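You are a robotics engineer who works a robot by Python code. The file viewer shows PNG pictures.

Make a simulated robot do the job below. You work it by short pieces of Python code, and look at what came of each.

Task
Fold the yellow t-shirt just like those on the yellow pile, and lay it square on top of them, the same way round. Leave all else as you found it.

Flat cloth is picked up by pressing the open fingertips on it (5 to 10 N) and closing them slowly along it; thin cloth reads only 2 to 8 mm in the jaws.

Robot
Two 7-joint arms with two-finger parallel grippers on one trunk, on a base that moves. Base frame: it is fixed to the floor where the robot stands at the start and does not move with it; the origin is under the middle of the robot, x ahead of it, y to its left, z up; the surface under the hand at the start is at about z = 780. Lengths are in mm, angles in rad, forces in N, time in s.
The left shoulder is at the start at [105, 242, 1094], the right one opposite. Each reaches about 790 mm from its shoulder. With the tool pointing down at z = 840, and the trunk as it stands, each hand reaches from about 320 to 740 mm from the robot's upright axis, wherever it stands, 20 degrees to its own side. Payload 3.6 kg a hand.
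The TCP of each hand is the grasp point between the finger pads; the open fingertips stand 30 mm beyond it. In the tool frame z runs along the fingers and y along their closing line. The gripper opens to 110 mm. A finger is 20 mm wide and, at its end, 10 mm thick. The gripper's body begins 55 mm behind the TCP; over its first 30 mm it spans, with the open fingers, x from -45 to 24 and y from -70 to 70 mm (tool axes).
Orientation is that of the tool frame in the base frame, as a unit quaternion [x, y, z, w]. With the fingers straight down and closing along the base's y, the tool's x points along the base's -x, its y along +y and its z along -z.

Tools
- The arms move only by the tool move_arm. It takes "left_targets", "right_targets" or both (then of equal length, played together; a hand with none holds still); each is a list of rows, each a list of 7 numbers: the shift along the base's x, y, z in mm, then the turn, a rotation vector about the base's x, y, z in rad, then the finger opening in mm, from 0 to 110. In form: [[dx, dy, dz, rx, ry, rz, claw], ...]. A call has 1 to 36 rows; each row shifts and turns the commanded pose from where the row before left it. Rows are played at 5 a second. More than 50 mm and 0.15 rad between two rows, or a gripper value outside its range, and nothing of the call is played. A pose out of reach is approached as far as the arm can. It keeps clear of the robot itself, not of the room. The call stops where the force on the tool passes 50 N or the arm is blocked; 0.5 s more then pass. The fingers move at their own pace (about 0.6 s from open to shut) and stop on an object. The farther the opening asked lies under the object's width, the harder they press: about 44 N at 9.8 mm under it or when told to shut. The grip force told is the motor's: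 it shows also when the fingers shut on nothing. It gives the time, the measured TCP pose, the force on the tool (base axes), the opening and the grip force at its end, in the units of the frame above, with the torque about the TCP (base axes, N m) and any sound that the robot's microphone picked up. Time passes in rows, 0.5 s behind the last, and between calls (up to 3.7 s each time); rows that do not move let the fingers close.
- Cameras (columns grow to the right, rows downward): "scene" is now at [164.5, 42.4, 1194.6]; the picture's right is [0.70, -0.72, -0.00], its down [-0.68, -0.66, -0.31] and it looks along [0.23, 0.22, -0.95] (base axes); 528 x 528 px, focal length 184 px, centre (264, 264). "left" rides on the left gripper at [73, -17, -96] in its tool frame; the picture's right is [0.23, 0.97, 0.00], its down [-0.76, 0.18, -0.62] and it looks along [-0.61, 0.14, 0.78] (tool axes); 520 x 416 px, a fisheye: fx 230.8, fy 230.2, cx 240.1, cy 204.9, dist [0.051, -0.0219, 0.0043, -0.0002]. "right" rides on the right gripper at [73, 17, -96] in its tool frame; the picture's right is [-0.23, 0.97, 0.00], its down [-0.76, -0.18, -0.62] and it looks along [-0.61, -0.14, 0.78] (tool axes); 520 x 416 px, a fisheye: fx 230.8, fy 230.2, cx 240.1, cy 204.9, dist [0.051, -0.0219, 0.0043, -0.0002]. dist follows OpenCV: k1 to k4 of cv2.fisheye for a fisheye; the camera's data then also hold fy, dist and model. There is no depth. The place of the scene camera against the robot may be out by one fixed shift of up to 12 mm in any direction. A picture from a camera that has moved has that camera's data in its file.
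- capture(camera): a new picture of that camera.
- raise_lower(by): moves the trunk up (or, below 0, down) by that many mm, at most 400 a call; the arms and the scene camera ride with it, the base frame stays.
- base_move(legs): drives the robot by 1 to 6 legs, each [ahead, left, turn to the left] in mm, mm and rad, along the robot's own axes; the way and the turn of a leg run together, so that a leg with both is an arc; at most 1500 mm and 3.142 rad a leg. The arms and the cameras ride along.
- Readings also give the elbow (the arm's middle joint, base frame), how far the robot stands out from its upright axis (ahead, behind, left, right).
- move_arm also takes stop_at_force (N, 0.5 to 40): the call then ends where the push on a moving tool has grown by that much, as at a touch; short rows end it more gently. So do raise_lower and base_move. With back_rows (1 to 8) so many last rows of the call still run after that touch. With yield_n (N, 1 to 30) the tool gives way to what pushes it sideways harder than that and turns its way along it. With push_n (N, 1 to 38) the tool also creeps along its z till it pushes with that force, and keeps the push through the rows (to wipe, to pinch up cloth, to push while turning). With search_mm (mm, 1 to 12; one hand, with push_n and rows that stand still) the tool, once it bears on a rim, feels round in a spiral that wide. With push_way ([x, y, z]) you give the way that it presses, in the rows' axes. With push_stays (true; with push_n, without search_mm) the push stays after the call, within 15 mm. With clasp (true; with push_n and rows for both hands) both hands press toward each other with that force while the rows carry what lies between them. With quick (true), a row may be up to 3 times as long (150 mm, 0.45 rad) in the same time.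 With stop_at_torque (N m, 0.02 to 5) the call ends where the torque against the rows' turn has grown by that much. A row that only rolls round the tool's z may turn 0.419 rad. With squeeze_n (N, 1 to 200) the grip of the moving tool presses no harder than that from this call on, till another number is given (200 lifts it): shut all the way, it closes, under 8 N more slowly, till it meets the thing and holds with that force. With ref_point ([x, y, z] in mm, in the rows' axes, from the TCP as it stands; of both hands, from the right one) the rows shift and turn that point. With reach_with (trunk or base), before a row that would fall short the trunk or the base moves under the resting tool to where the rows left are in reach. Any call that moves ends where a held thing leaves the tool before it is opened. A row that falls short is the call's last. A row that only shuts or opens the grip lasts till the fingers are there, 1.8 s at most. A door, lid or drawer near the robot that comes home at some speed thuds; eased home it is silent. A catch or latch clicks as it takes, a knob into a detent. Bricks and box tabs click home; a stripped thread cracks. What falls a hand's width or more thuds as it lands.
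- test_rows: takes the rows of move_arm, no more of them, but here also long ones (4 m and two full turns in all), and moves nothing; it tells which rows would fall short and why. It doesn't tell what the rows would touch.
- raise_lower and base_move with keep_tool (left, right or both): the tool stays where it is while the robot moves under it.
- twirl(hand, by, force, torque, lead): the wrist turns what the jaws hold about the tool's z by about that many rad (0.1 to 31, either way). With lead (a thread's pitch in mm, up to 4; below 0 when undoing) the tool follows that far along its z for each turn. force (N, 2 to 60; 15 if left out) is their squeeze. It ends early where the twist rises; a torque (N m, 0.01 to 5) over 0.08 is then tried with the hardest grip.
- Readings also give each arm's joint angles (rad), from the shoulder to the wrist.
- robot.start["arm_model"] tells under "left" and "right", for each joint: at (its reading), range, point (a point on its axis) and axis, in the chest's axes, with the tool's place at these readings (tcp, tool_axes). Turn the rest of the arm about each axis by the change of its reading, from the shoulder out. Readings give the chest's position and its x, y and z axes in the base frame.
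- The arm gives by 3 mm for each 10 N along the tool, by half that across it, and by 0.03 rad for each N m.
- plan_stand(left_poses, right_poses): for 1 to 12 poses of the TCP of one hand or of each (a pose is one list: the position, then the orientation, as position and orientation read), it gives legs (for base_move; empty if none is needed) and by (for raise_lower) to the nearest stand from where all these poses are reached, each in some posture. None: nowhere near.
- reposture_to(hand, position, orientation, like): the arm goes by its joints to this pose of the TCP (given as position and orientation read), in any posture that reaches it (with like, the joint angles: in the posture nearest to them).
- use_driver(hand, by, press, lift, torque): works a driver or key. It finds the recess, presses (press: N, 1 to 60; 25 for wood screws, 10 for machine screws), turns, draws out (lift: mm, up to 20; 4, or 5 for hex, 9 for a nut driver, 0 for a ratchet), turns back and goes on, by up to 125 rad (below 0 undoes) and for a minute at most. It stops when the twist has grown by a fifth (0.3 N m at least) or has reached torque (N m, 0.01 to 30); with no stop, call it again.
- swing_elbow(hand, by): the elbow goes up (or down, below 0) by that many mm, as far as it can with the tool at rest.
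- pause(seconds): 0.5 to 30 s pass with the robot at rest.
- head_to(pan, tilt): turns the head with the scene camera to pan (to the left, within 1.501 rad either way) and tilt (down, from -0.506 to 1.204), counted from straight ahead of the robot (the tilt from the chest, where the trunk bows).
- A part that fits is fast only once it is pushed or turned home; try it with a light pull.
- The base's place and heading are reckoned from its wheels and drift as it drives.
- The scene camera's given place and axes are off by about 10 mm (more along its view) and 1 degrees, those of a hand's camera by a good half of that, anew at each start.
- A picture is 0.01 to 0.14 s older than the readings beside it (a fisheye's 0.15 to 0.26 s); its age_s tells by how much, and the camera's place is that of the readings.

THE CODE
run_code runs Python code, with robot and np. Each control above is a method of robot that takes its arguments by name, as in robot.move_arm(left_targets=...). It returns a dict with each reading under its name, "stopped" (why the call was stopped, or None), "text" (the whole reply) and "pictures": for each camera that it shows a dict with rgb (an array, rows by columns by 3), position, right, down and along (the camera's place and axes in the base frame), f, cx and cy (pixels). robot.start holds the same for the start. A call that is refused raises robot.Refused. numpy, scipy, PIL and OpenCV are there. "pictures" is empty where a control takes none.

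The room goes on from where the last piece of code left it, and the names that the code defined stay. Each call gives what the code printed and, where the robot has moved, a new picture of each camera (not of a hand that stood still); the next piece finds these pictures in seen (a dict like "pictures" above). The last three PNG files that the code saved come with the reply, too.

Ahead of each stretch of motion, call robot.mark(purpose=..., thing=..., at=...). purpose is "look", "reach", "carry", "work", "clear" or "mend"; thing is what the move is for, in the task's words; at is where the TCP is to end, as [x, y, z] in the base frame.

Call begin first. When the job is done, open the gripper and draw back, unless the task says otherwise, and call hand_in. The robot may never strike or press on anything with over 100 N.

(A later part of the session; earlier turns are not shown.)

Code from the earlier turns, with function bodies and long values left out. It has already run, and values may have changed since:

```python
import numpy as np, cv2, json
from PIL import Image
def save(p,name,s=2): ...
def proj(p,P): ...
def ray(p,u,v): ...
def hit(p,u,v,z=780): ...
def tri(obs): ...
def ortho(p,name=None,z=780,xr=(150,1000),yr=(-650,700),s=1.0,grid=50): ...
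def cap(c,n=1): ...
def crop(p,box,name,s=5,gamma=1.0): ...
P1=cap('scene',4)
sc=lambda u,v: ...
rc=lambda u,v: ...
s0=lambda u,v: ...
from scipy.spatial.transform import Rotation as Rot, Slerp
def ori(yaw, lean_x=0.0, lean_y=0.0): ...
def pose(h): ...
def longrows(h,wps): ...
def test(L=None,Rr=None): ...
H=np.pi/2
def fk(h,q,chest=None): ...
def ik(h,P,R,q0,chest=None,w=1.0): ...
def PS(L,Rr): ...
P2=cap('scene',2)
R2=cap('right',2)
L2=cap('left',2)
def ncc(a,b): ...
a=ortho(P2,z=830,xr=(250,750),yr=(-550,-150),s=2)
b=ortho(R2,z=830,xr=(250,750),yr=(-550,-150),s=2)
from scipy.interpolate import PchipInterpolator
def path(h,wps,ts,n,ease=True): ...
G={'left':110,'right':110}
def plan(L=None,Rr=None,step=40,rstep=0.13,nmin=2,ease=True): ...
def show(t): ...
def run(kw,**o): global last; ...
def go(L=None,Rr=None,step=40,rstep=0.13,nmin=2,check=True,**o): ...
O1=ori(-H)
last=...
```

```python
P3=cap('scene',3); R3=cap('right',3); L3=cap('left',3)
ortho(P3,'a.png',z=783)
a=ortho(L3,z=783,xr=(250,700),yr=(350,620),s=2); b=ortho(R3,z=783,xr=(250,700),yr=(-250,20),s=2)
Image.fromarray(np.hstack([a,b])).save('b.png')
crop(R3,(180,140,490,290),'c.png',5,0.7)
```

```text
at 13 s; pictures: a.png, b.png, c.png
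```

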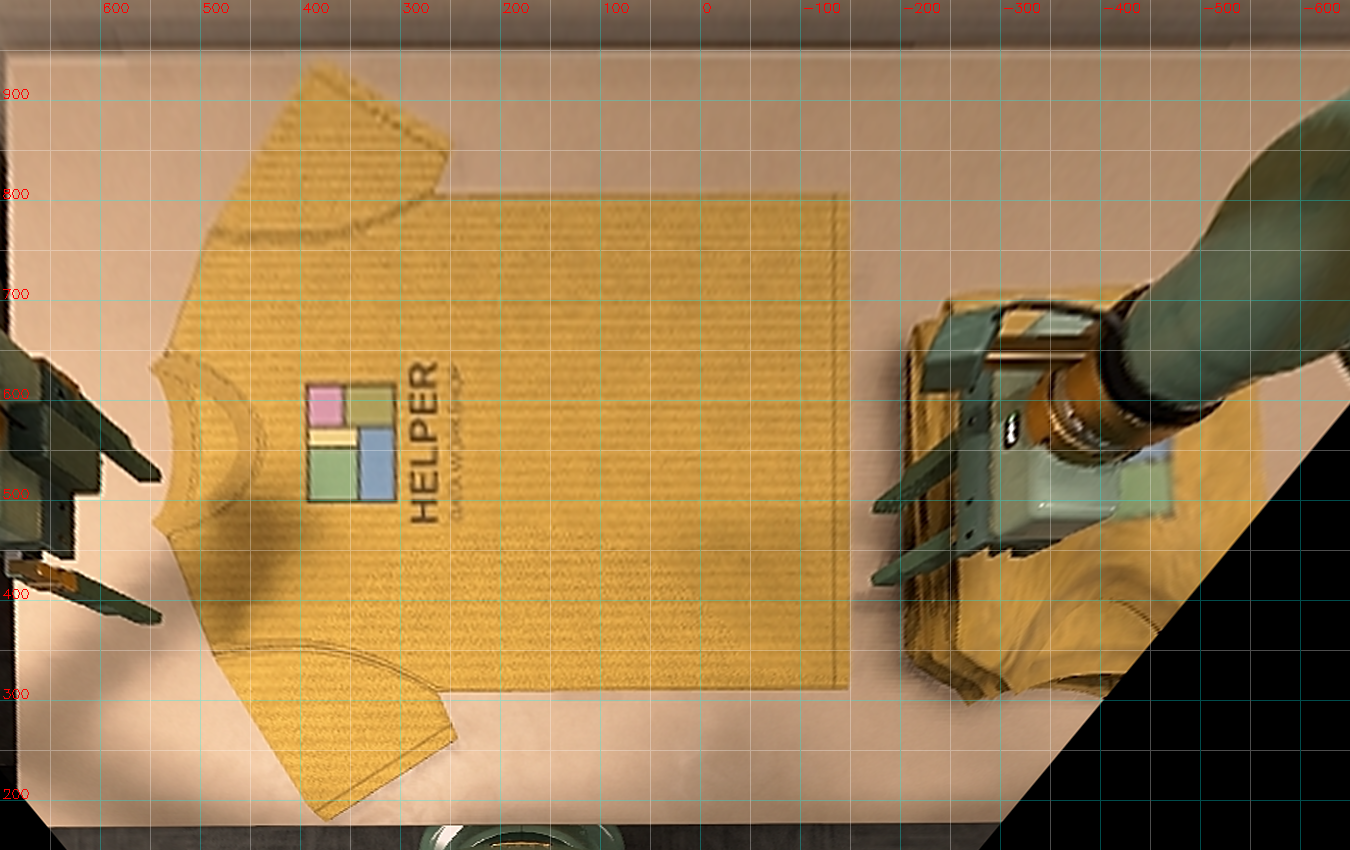

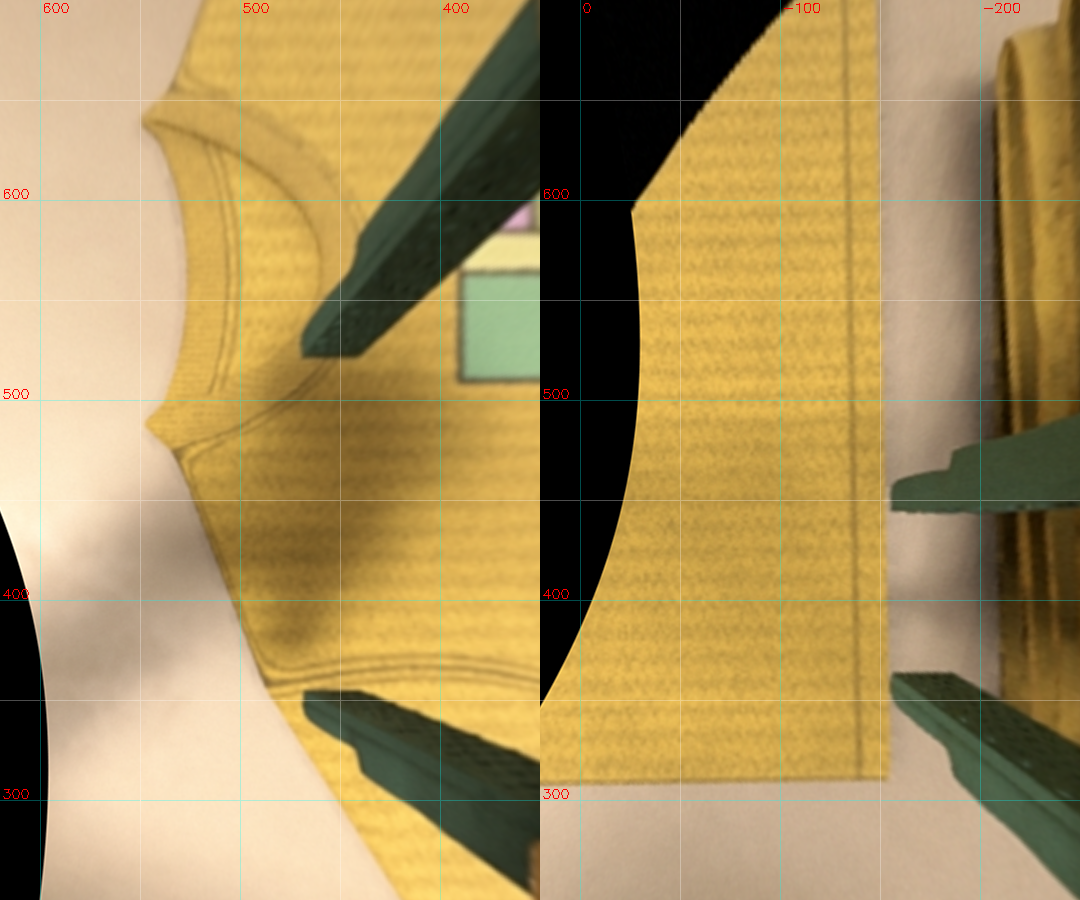

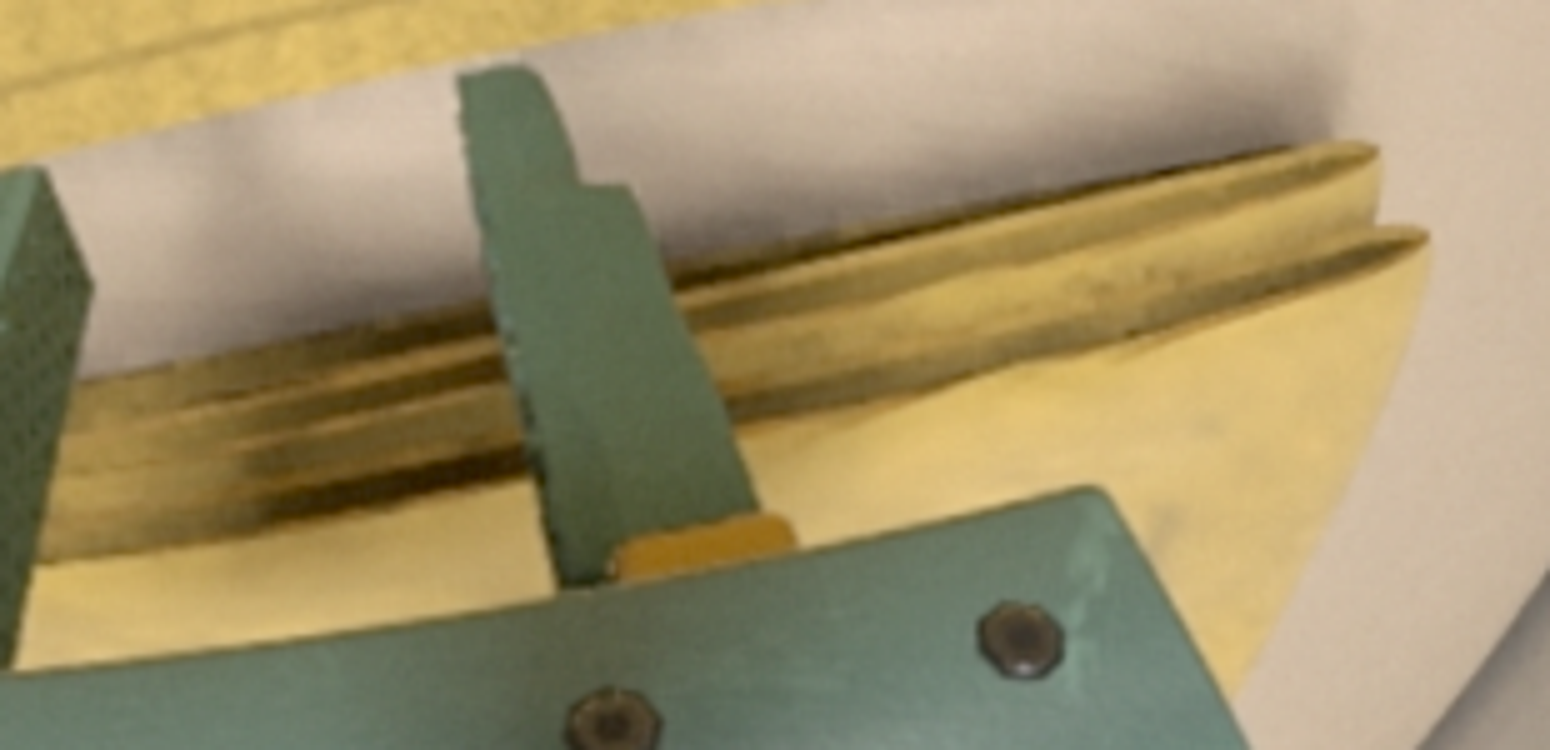

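```python
robot.mark(purpose="reach",thing="yellow t-shirt, near fold line",at=[427,490,812])
go([((427,490,822),O1,50)],[((420,-135,822),O1,50)],step=20,nmin=4)
still=lambda g,n:[[0,0,0,0,0,0,g]]*n
run(dict(left_targets=still(50,6),right_targets=still(50,6)),push_n=7)
```

```text
t 15.2 stopped: None
left [426.8, 489.6, 822.2] F [-0.2, 0.0, 0.5] open 49.6 grip 0.0 q [1.66, 1.222, -1.681, 2.147, 1.894, -1.665, -0.122]
right [419.6, -135.4, 822.2] F [0.3, 0.1, -0.2] open 49.6 grip 0.1 q [1.489, 1.234, -1.489, 2.173, -2.321, 1.744, -1.168]
  * left joints allow a turn about the tool's z of: [2.793, -3.142]
  * right joints allow a turn about the tool's z of: [4.538, -1.92]
t 16.8 stopped: None
left [426.7, 490.0, 813.1] F [-0.2, 0.3, 7.0] open 49.6 grip 0.0 q [1.634, 1.218, -1.682, 2.138, 1.855, -1.637, -0.134]
right [419.1, -135.4, 810.0] F [-0.1, -0.1, 4.0] open 49.6 grip 0.1 q [1.459, 1.227, -1.499, 2.159, -2.337, 1.709, -1.154]
  * left joints allow a turn about the tool's z of: [2.793, -3.142]
  * right joints allow a turn about the tool's z of: [4.538, -1.92]
at 17 s; pictures: scene, right, left
```

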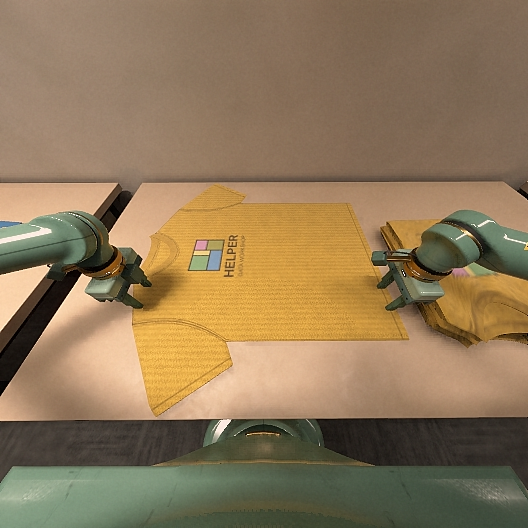

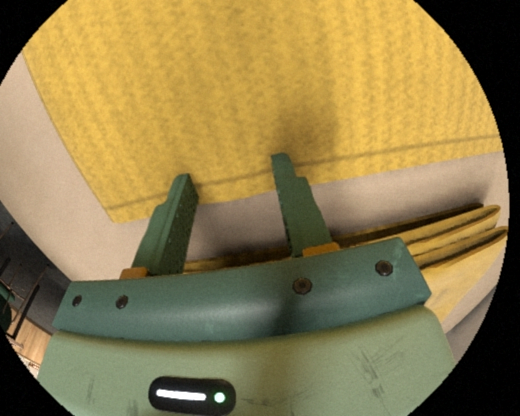

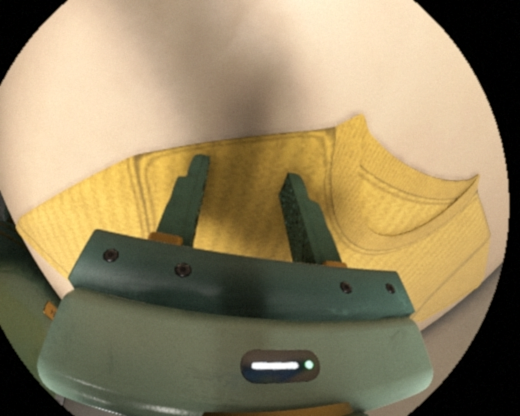

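```python
robot.mark(purpose="work",thing="yellow t-shirt, pinch near fold line",at=[427,490,812])
def closing(g0,pre=2,d=5): return still(g0,pre)+[[0,0,0,0,0,0,float(g)] for g in np.arange(g0-d,0,-d)]+still(0,2)
run(dict(left_targets=closing(50),right_targets=closing(50)),push_n=7)
```

```text
t 45.0 stopped: None
left [426.7, 489.7, 813.1] F [0.6, -0.2, 7.7] open 3.7 grip 44.3 q [1.618, 1.222, -1.665, 2.14, 1.854, -1.637, -0.14]
right [419.5, -134.9, 809.8] F [-0.3, 1.7, 7.7] open 3.3 grip 44.2 q [1.45, 1.225, -1.489, 2.159, -2.337, 1.709, -1.152]
  * left joints allow a turn about the tool's z of: [2.793, -3.142]
  * right joints allow a turn about the tool's z of: [4.538, -1.92]
at 45 s; pictures: scene, right, left
```

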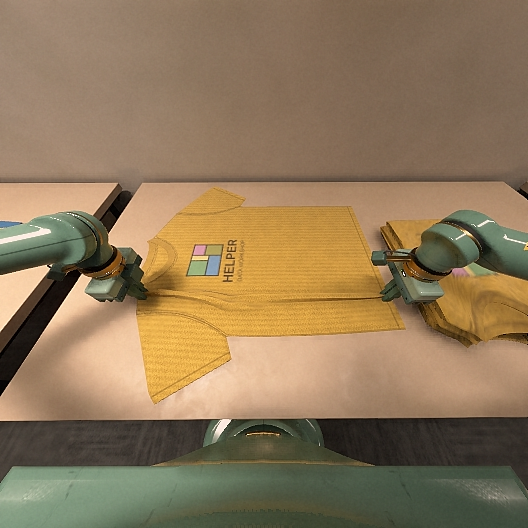

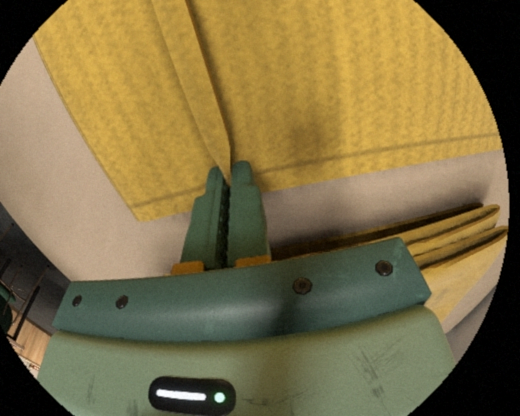

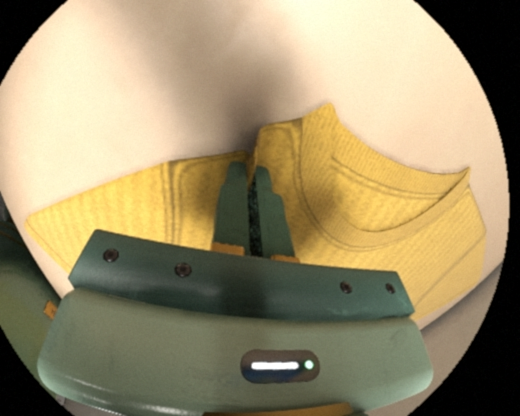

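```python
robot.mark(purpose="work",thing="yellow t-shirt, fold near side under",at=[657,492,1080])
def both(x,z,lean=0,g=0,yl=492,yr=-137,dxl=7,dzl=3):
    return ((x+dxl,yl,z+dzl),ori(-H,lean),g),((x,yr,z),ori(-H,lean),g)
def go2(lst,**o): return go([a for a,b in lst],[b for a,b in lst],**o)
go2([both(440,865),both(545,985),both(650,1078)],step=25)
```

```text
t 49.0 stopped: None
left [657.2, 491.4, 1077.6] F [-0.1, -0.9, -1.0] open 3.7 grip 44.8 q [2.114, 0.466, -1.553, 0.71, 2.545, -2.405, -0.396]
right [649.7, -137.5, 1074.1] F [0.2, 0.8, -0.6] open 3.3 grip 43.8 q [2.154, 0.511, -1.665, 0.81, -2.257, 2.313, -2.117]
  * left joints allow a turn about the tool's z of: [2.967, -3.665]
  * right joints allow a turn about the tool's z of: [5.236, -0.873]
at 49 s; pictures: scene, right, left
```

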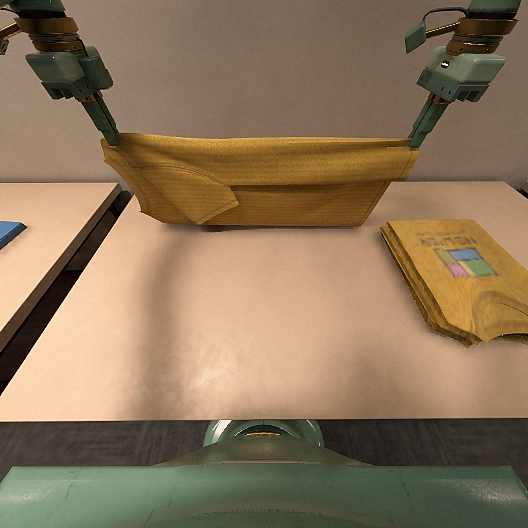

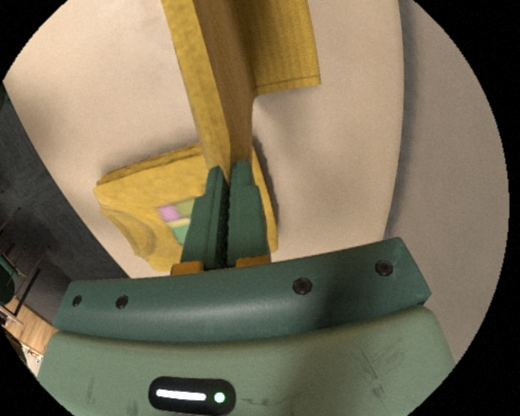

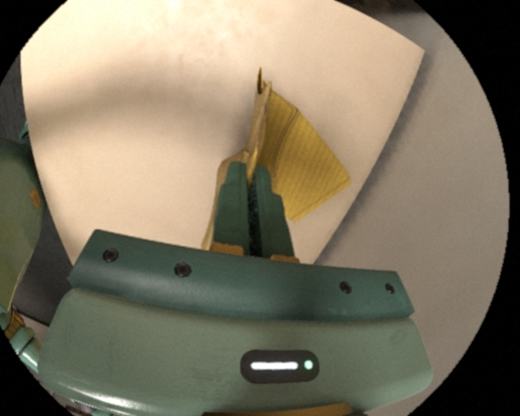

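```python
P4=cap('scene',3); R4=cap('right',2); L4=cap('left',2)
crop(P4,(85,105,445,250),'a.png',4,0.7)
def vert(p,x,name,yr=(-250,620),zr=(740,1140),s=1.5):
    zs=np.arange(zr[1],zr[0],-1/s); ys=np.arange(yr[1],yr[0],-1/s)
    Z,Y=np.meshgrid(zs,ys,indexing='ij')
    uv=proj(p,np.stack([np.full_like(Z,x),Y,Z],-1)).astype(np.float32)
    im=cv2.remap(np.asarray(p['rgb']).astype(np.uint8),uv[...,0],uv[...,1],cv2.INTER_CUBIC)
    im=((im/255.)**0.7*255).astype(np.uint8)
    for z in range(int(np.ceil(zr[0]/50))*50,zr[1],50):
        r=int((zr[1]-z)*s); cv2.line(im,(0,r),(25,r),(0,255,255),1); cv2.putText(im,str(z),(27,r+4),0,0.45,(255,0,0),1)
    for y in range(int(np.ceil(yr[0]/100))*100,yr[1],100):
        c=int((yr[1]-y)*s); cv2.line(im,(c,0),(c,20),(0,255,255),1); cv2.putText(im,str(y),(c+2,12),0,0.45,(255,0,0),1)
    Image.fromarray(im).save(name)
vert(P4,635,'b.png')
a=np.asarray(R4['rgb'])[0:240,130:370]; b=np.asarray(L4['rgb'])[30:270,150:390]
Image.fromarray(np.hstack([b,a])).resize((1440,720),Image.BICUBIC).save('c.png')
```

```text
at 50 s; pictures: a.png, b.png, c.png
```

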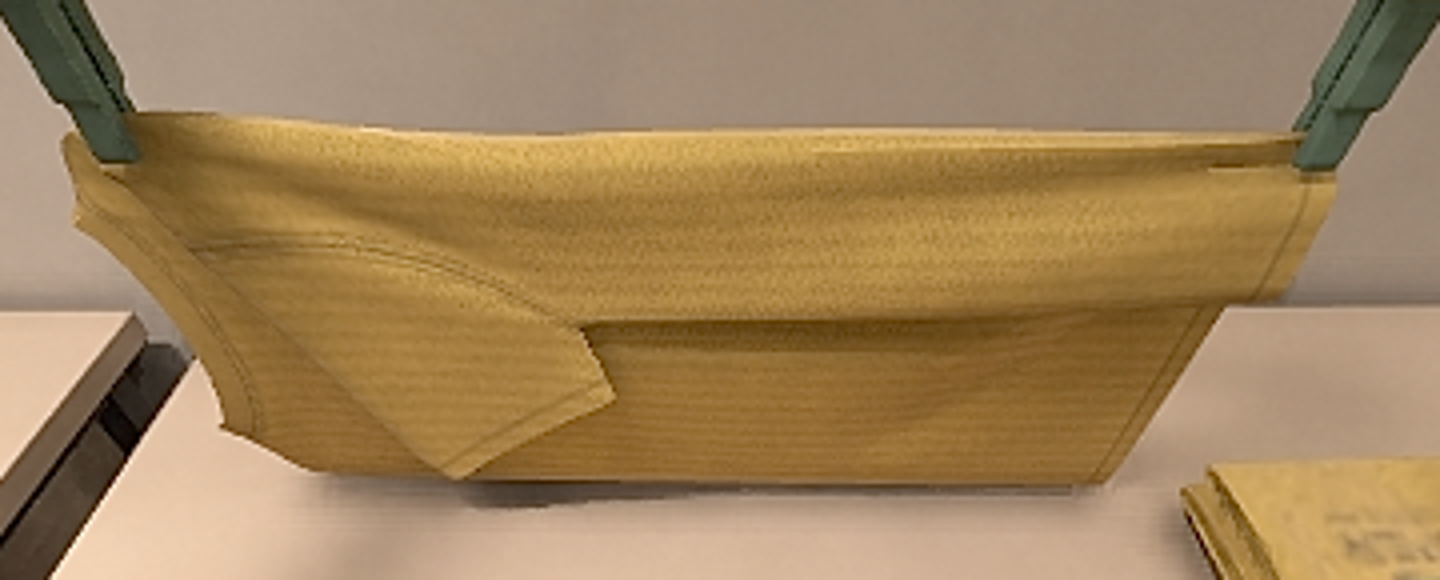

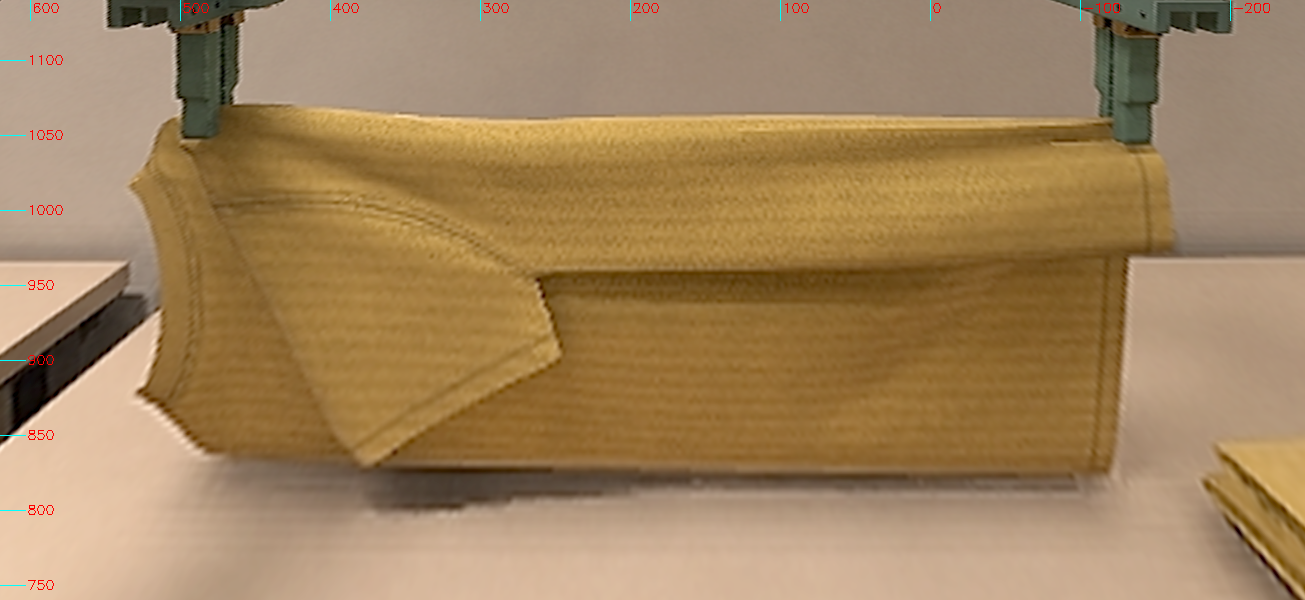

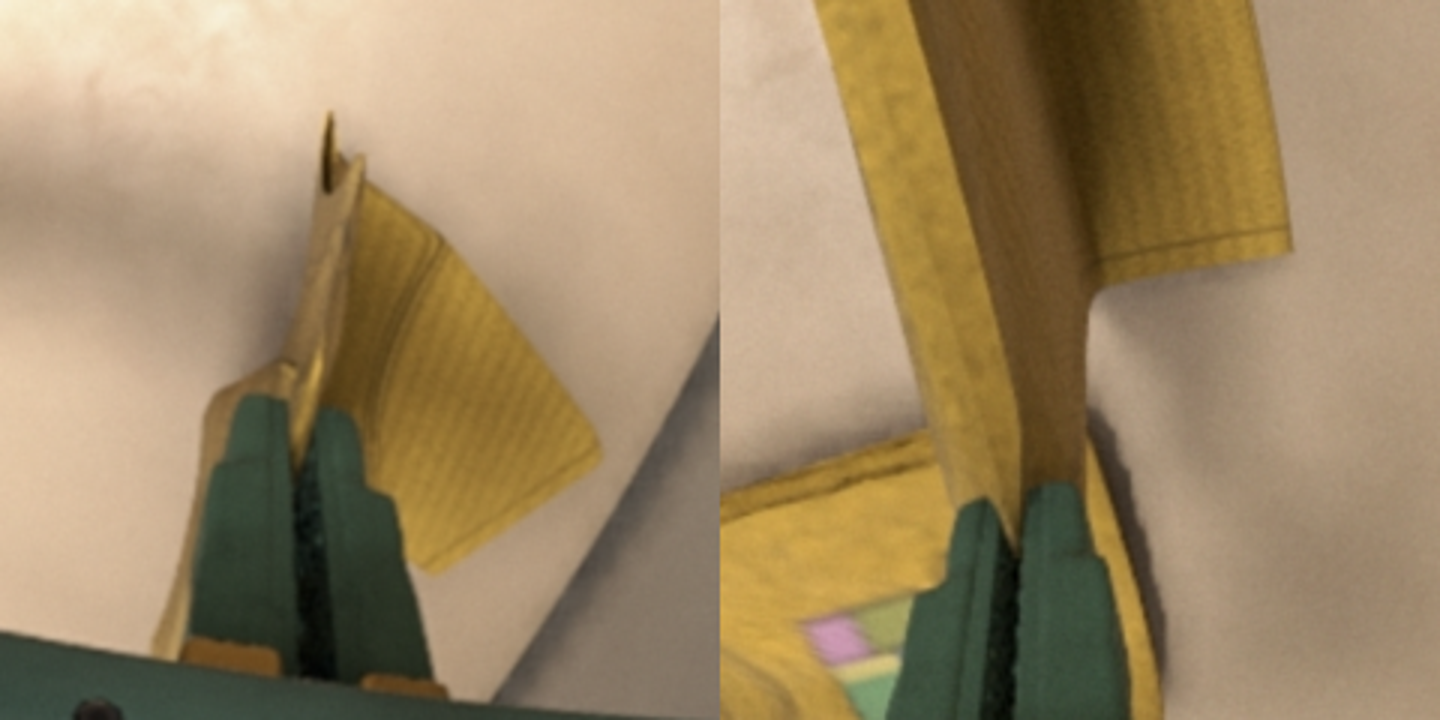

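```python
robot.mark(purpose="work",thing="yellow t-shirt, fold near side under",at=[382,492,824])
go2([both(643,1045),both(512,908,-0.08),both(425,843,-0.16),both(376,821,-0.2)],step=16)
P5=cap('scene',2); ortho(P5,'a.png',z=786)
```

```text
t 55.6 stopped: None
left [382.6, 492.9, 824.1] F [0.5, -0.9, -0.4] open 3.7 grip 44.4 q [1.515, 1.421, -1.611, 2.433, 1.56, -1.532, -0.038]
right [376.4, -137.0, 821.1] F [0.3, 1.0, 0.1] open 3.3 grip 44.0 q [1.347, 1.422, -1.454, 2.45, -2.515, 1.557, -0.948]
  * left joints allow a turn about the tool's z of: [2.967, -2.967]
  * right joints allow a turn about the tool's z of: [4.014, -2.094]
at 56 s; pictures: scene, right, left, a.png
```

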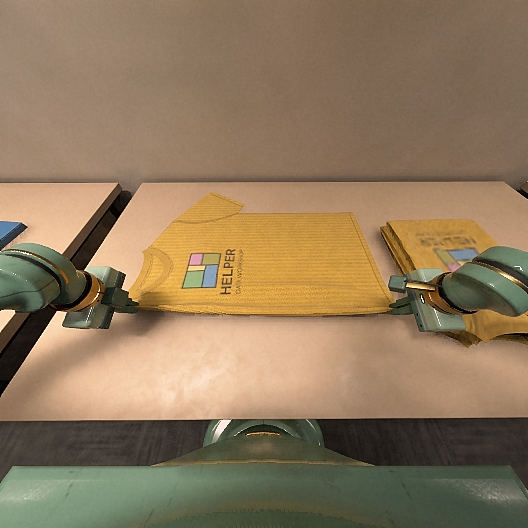

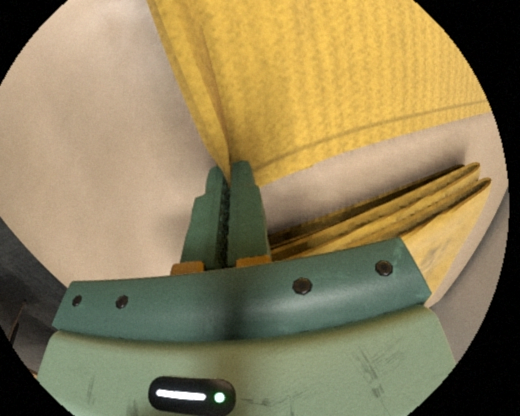

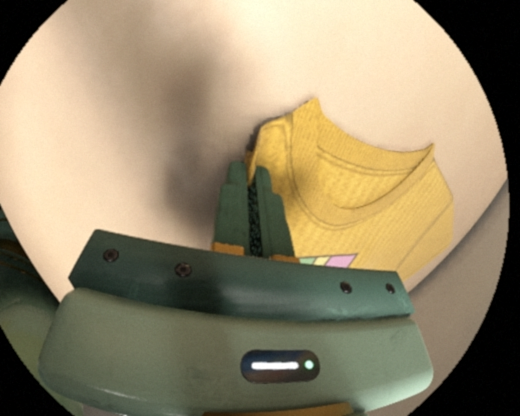

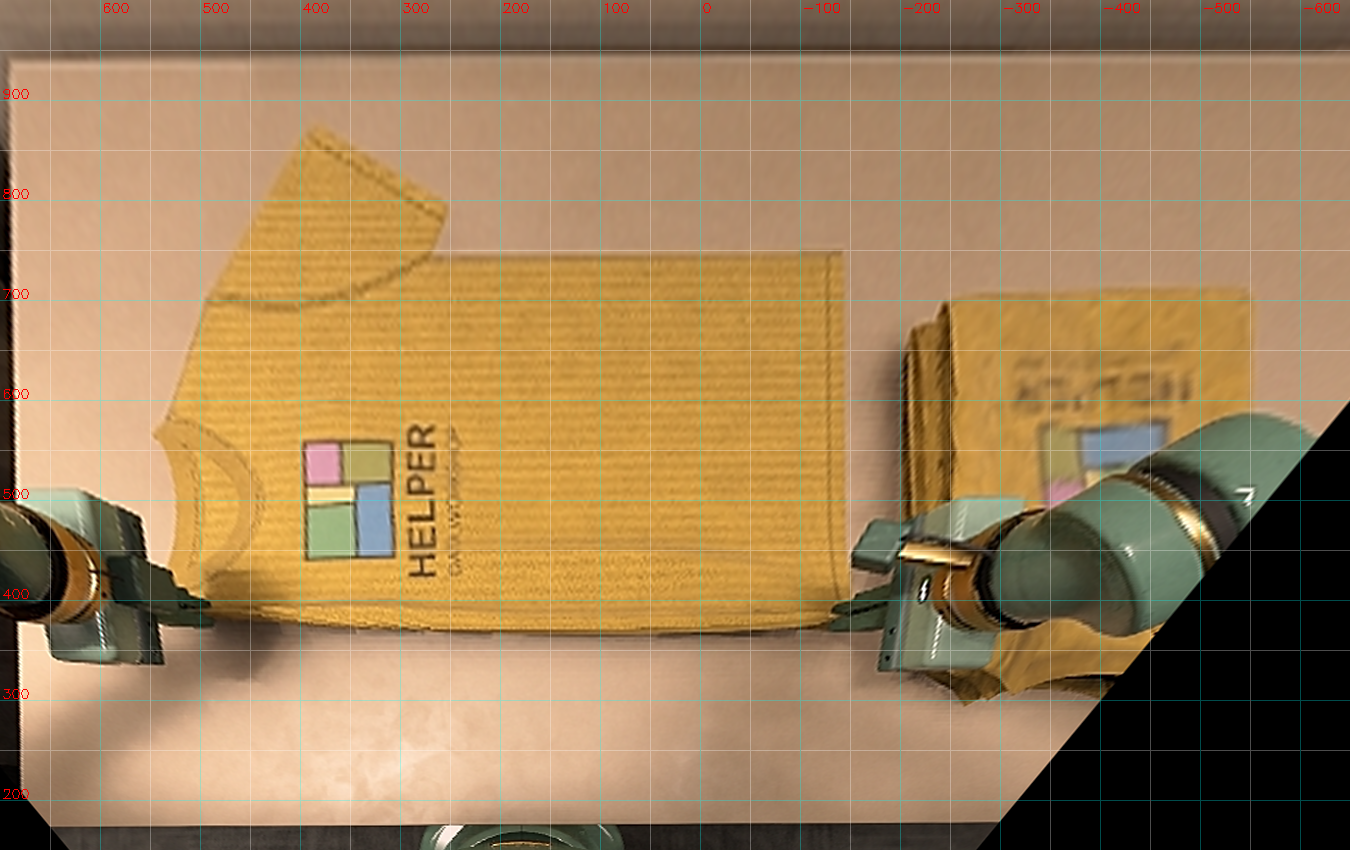

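```python
robot.mark(purpose="clear",thing="yellow t-shirt",at=[385,492,875])
def release(g=24,back=(-2,0,0)):
    return [[0,0,0,0,0,0,g],[back[0],back[1],10,0,0,0,g],[back[0],back[1],18,0,0,0,g]]
run(dict(left_targets=release(),right_targets=release()))
robot.mark(purpose="reach",thing="yellow t-shirt, far fold line",at=[647,492,875])
go2([both(400,885,-0.1,35),both(520,905,0,50),both(641,872,0,50,yl=492,yr=-130)],step=35)
P6=cap('scene',3); R6=cap('right',2); L6=cap('left',2)
ortho(P6,'a.png',z=784)
a=ortho(L6,z=784,xr=(330,800),yr=(350,620),s=2); b=ortho(R6,z=784,xr=(330,800),yr=(-250,20),s=2)
Image.fromarray(np.hstack([a,b])).save('b.png')
```

```text
t 62.2 stopped: None
left [378.1, 493.0, 852.5] F [0.1, 0.0, -0.3] open 23.7 grip 0.1 q [1.569, 1.456, -1.56, 2.482, 1.67, -1.607, -0.021]
right [371.9, -137.1, 849.3] F [0.1, 0.1, -0.1] open 24.1 grip 0.2 q [1.4, 1.452, -1.4, 2.494, -2.45, 1.634, -0.99]
  * left joints allow a turn about the tool's z of: [2.967, -2.967]
  * right joints allow a turn about the tool's z of: [4.014, -1.92]
t 64.6 stopped: None
left [649.0, 491.1, 875.1] F [-0.2, -0.1, 0.2] open 49.6 grip 0.0 q [1.712, 0.63, -1.471, 1.045, 2.098, -1.92, -0.543]
right [640.9, -130.1, 872.0] F [0.3, 0.0, -0.2] open 50.3 grip 0.1 q [1.703, 0.651, -1.471, 1.115, -2.278, 1.904, -1.728]
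  * left joints allow a turn about the tool's z of: [2.618, -3.84]
  * right joints allow a turn about the tool's z of: [4.887, -1.396]
at 65 s; pictures: scene, right, left, a.png, b.png
```

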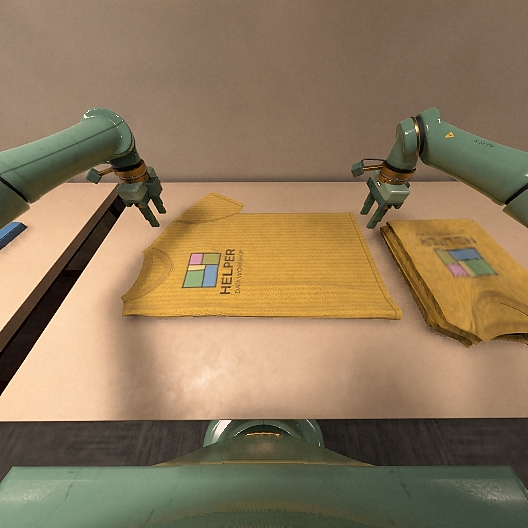

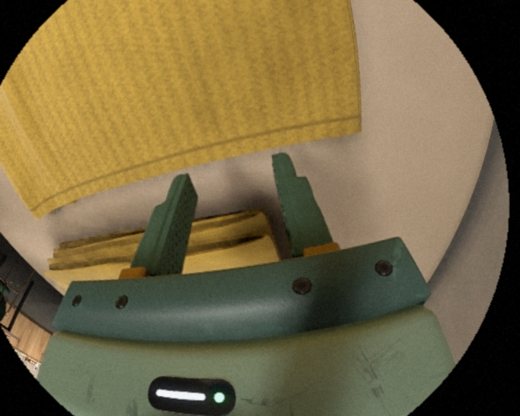

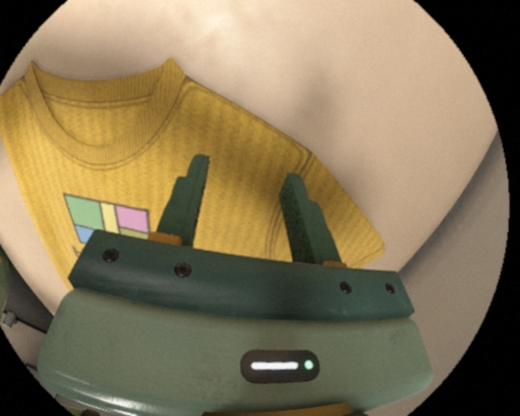

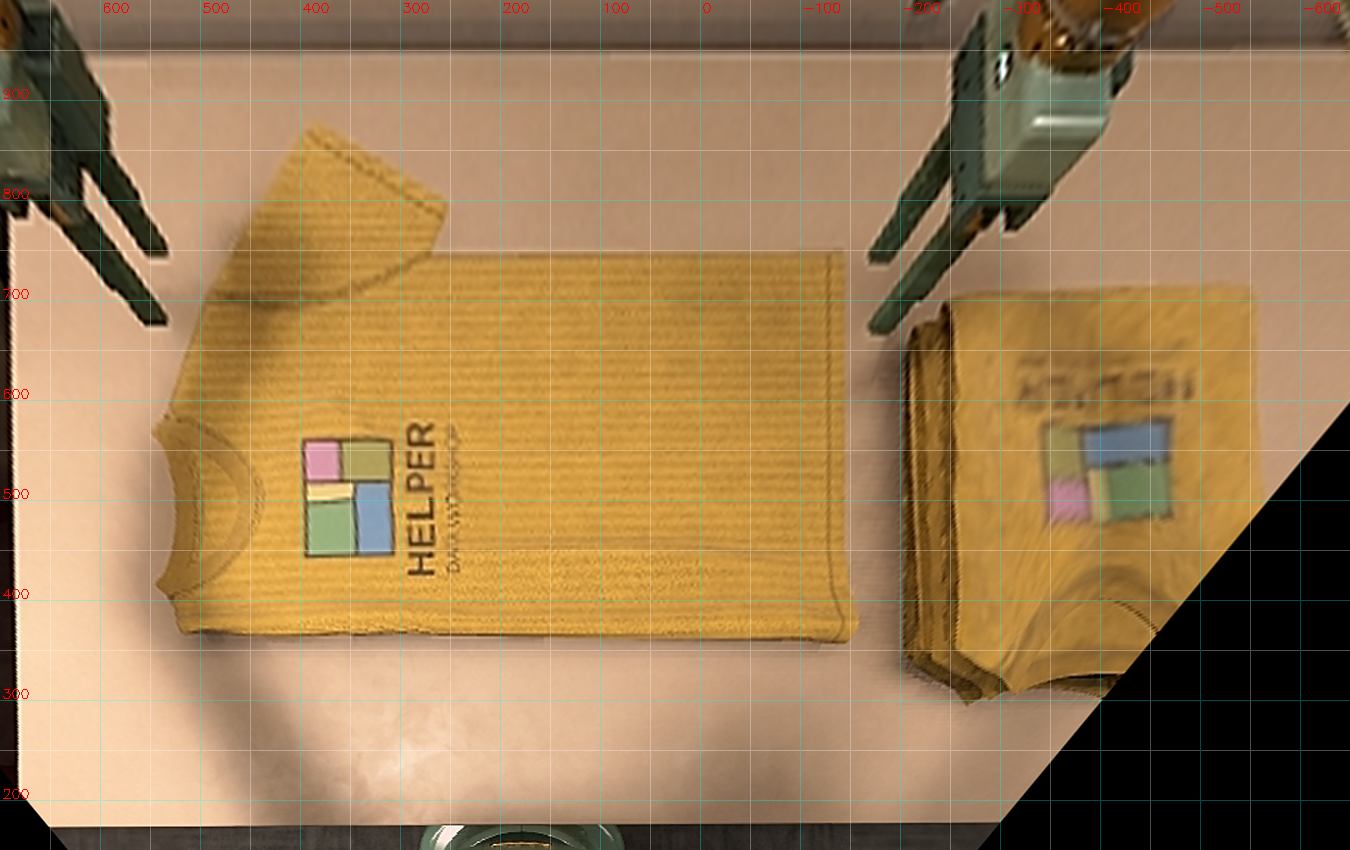

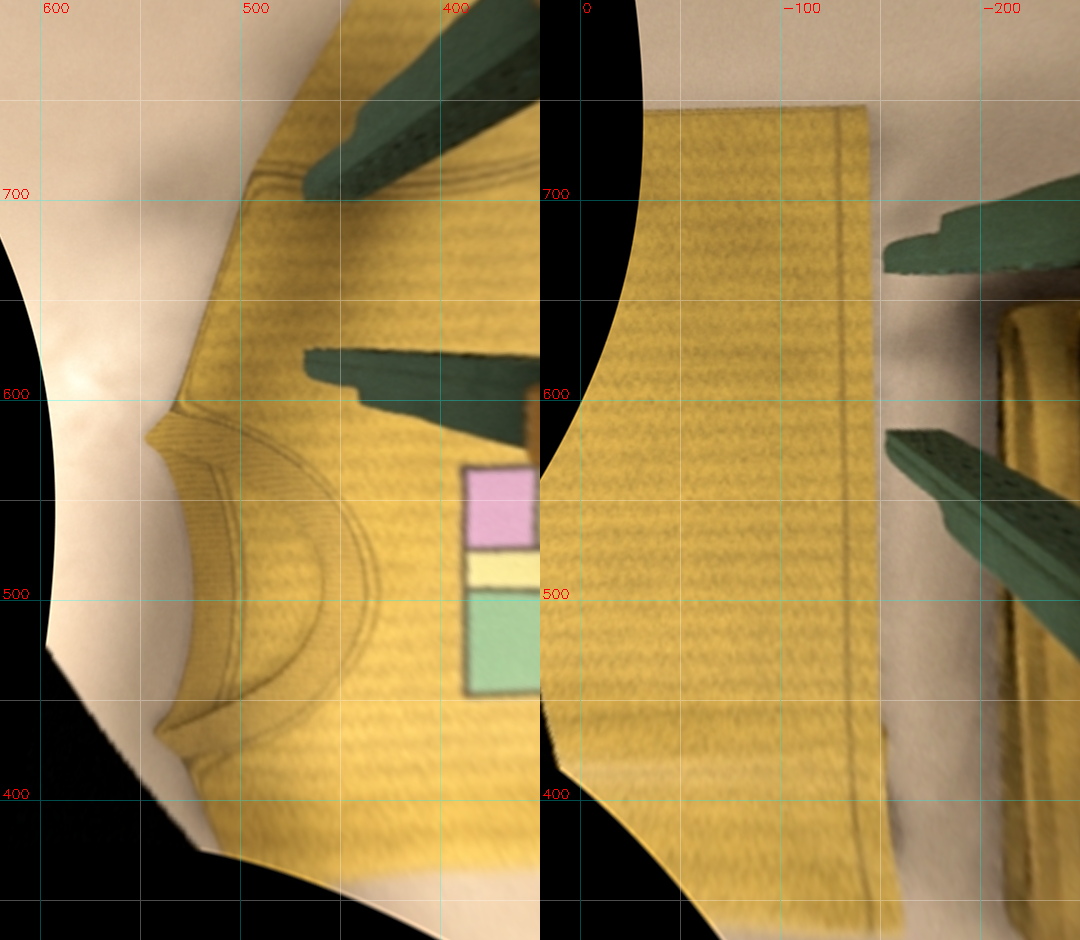

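```python
robot.mark(purpose="reach",thing="yellow t-shirt, far fold line",at=[649,490,813])
go([((649,490,819),O1,50)],[((638,-128,816),O1,50)],step=20,nmin=4)
robot.mark(purpose="work",thing="yellow t-shirt, pinch far fold line",at=[649,490,813])
run(dict(left_targets=still(50,6),right_targets=still(50,6)),push_n=7)
if min(last['left_ft_force'][2],last['right_ft_force'][2])>3:
    run(dict(left_targets=closing(50,1,7),right_targets=closing(50,1,7)),push_n=7)
```

```text
t 65.9 stopped: None
left [648.6, 490.2, 818.3] F [0.1, 0.3, 0.0] open 49.6 grip 0.1 q [1.602, 0.616, -1.452, 1.016, 1.981, -1.78, -0.623]
right [638.0, -128.3, 815.3] F [0.1, 0.1, -0.1] open 50.3 grip 0.0 q [1.59, 0.641, -1.452, 1.103, -2.279, 1.775, -1.658]
  * left joints allow a turn about the tool's z of: [2.443, -4.014]
  * right joints allow a turn about the tool's z of: [4.887, -1.396]
t 67.2 stopped: None
left [648.8, 490.3, 813.0] F [0.3, 0.6, 7.2] open 49.6 grip 0.0 q [1.59, 0.609, -1.449, 1.0, 1.969, -1.766, -0.639]
right [638.1, -127.8, 809.4] F [-0.4, -0.6, 7.3] open 50.3 grip 0.1 q [1.578, 0.632, -1.452, 1.087, -2.278, 1.761, -1.66]
  * left joints allow a turn about the tool's z of: [2.443, -4.014]
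  * right joints allow a turn about the tool's z of: [4.887, -1.396]
t 94.2 stopped: None
left [648.8, 490.3, 813.1] F [-1.8, -0.9, 7.0] open 3.3 grip 44.0 q [1.587, 0.614, -1.442, 1.011, 1.963, -1.761, -0.637]
right [638.1, -127.7, 809.3] F [1.0, 0.5, 6.9] open 4.4 grip 7.0 q [1.578, 0.637, -1.454, 1.098, -2.272, 1.751, -1.653]
  * left joints allow a turn about the tool's z of: [2.443, -4.014]
  * right joints allow a turn about the tool's z of: [4.887, -1.396]
at 94 s; pictures: scene, right, left
```

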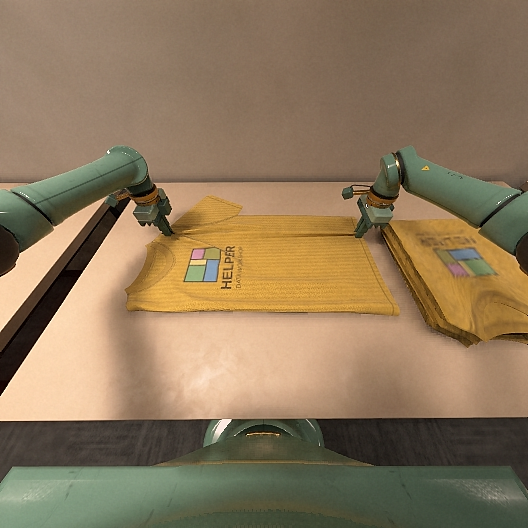

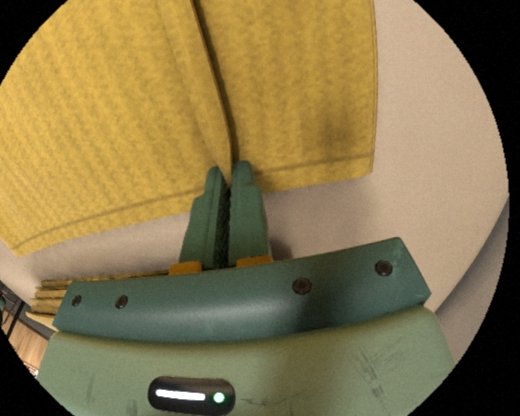

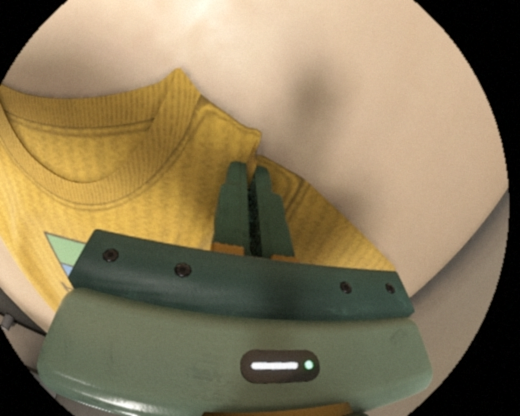

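```python
t=robot.capture(camera='scene'); print(t['text']); ortho(t['pictures']['scene'],'a.png',z=785)
```

```text
taken
at 94 s; pictures: a.png
```

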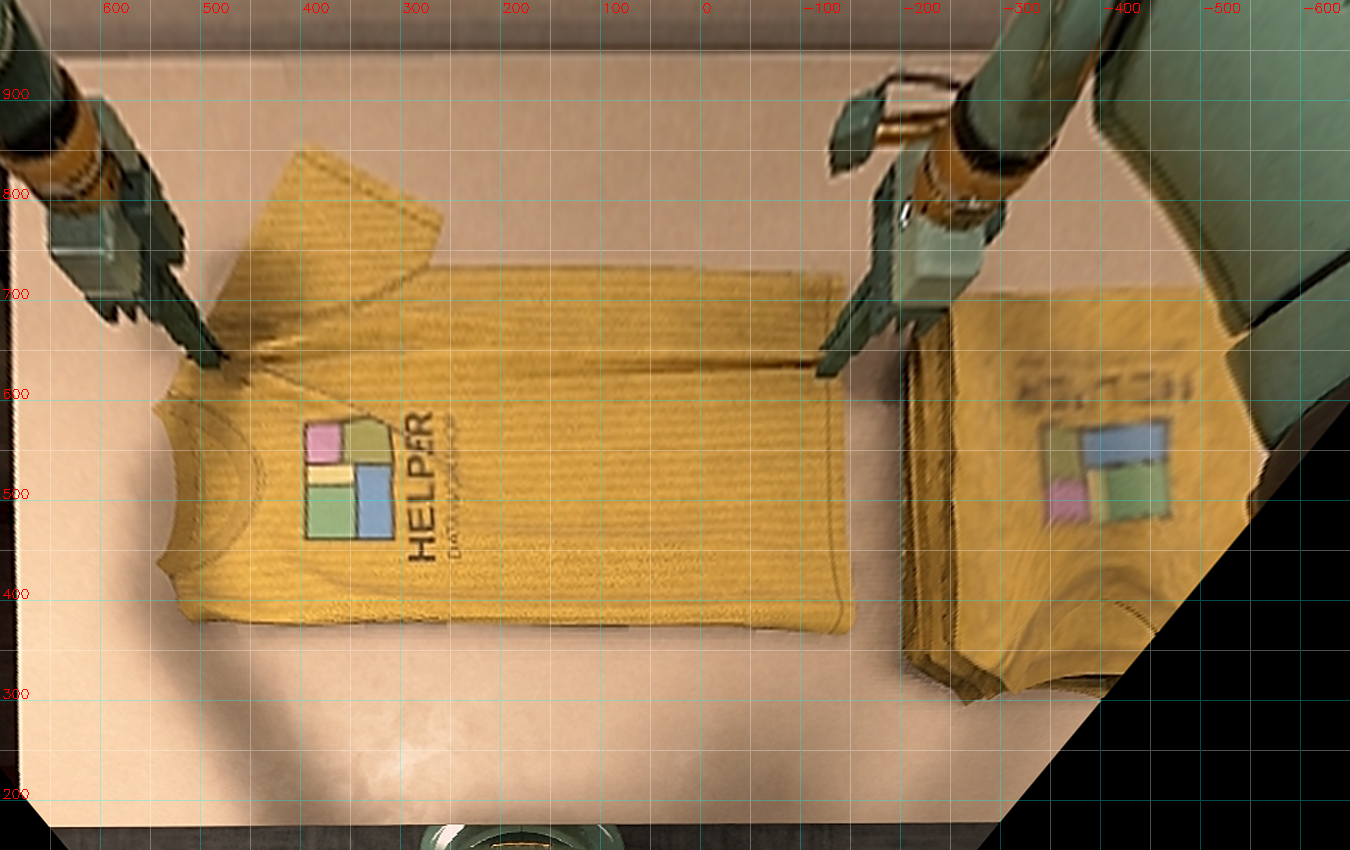

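```python
run(dict(left_targets=still(0,1),right_targets=still(0,1)))
```

```text
t 94.5 stopped: None
left [648.8, 490.3, 813.1] F [-1.7, -1.1, 6.9] open 3.3 grip 44.1 q [1.587, 0.614, -1.442, 1.011, 1.963, -1.761, -0.637]
right [638.1, -127.7, 809.4] F [1.0, 0.4, 6.5] open 4.4 grip 6.7 q [1.578, 0.637, -1.454, 1.098, -2.272, 1.751, -1.653]
  * left joints allow a turn about the tool's z of: [2.443, -4.014]
  * right joints allow a turn about the tool's z of: [4.887, -1.396]
at 95 s; pictures: scene
```

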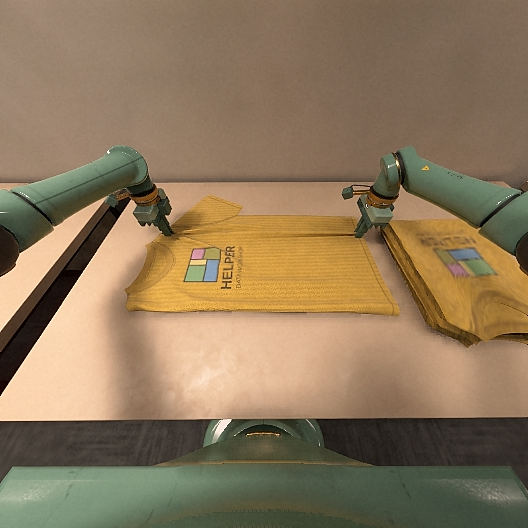

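```python
run(dict(right_targets=still(0,2)),squeeze_n=40)
```

```text
t 95.0 stopped: None
left [648.8, 490.3, 813.1] F [-1.7, -1.2, 6.7] open 3.3 grip 43.7 q [1.587, 0.614, -1.442, 1.011, 1.963, -1.761, -0.637]
right [638.1, -127.7, 809.4] F [0.9, 0.5, 6.6] open 4.4 grip 7.5 q [1.578, 0.637, -1.454, 1.098, -2.272, 1.751, -1.653]
  * right joints allow a turn about the tool's z of: [4.887, -1.396]
at 95 s; pictures: scene
```

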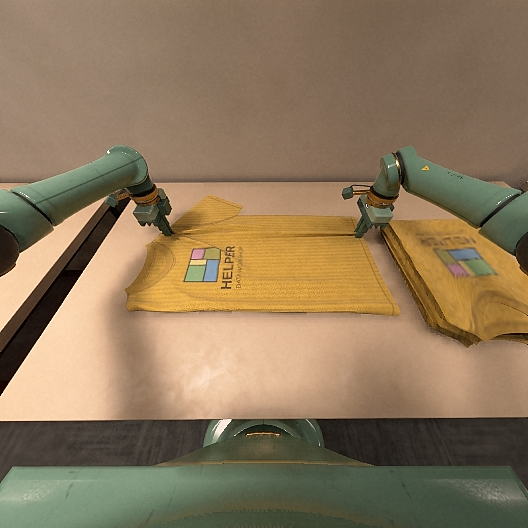

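```python
robot.mark(purpose="mend",thing="yellow t-shirt, firm the pinch at the hem",at=[638,-128,809])
run(dict(right_targets=still(7,1)+still(0,2)),squeeze_n=200)
```

```text
t 96.8 stopped: None
left [648.9, 490.3, 813.1] F [-2.1, -0.8, 7.1] open 3.3 grip 44.1 q [1.587, 0.614, -1.442, 1.011, 1.963, -1.761, -0.637]
right [638.1, -128.0, 810.1] F [0.2, 0.5, 1.2] open 3.3 grip 41.1 q [1.58, 0.639, -1.454, 1.1, -2.271, 1.751, -1.655]
  * right joints allow a turn about the tool's z of: [4.887, -1.396]
at 97 s; pictures: scene
```

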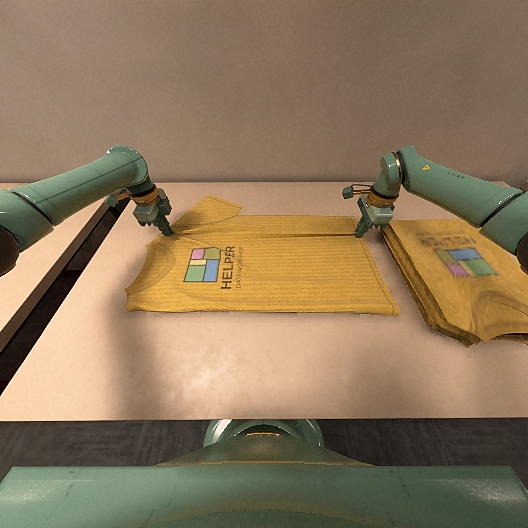

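```python
robot.mark(purpose="work",thing="yellow t-shirt, fold far side under",at=[420,492,1056])
B=lambda x,z,lean=0,g=0: both(x,z,lean,g,yl=492,yr=-130,dxl=10,dzl=3)
go2([B(615,862),B(565,932),B(505,997),B(450,1040),B(410,1053)],step=18)
P7=cap('scene',3); R7=cap('right',2); L7=cap('left',2)
save(L7,'a.png'); save(R7,'b.png')
```

```text
t 101.3 stopped: None
left [419.7, 492.6, 1051.9] F [0.0, -0.7, -0.2] open 3.3 grip 43.5 q [2.278, 1.192, -1.595, 2.08, 2.791, -2.33, 0.236]
right [409.8, -129.7, 1047.7] F [0.3, 0.8, -0.2] open 3.3 grip 41.6 q [2.114, 1.187, -1.403, 2.124, -2.14, 2.41, -1.485]
  * left joints allow a turn about the tool's z of: [3.316, -3.142]
  * right joints allow a turn about the tool's z of: [4.712, -1.571]
at 103 s; pictures: scene, right, left, a.png, b.png
```

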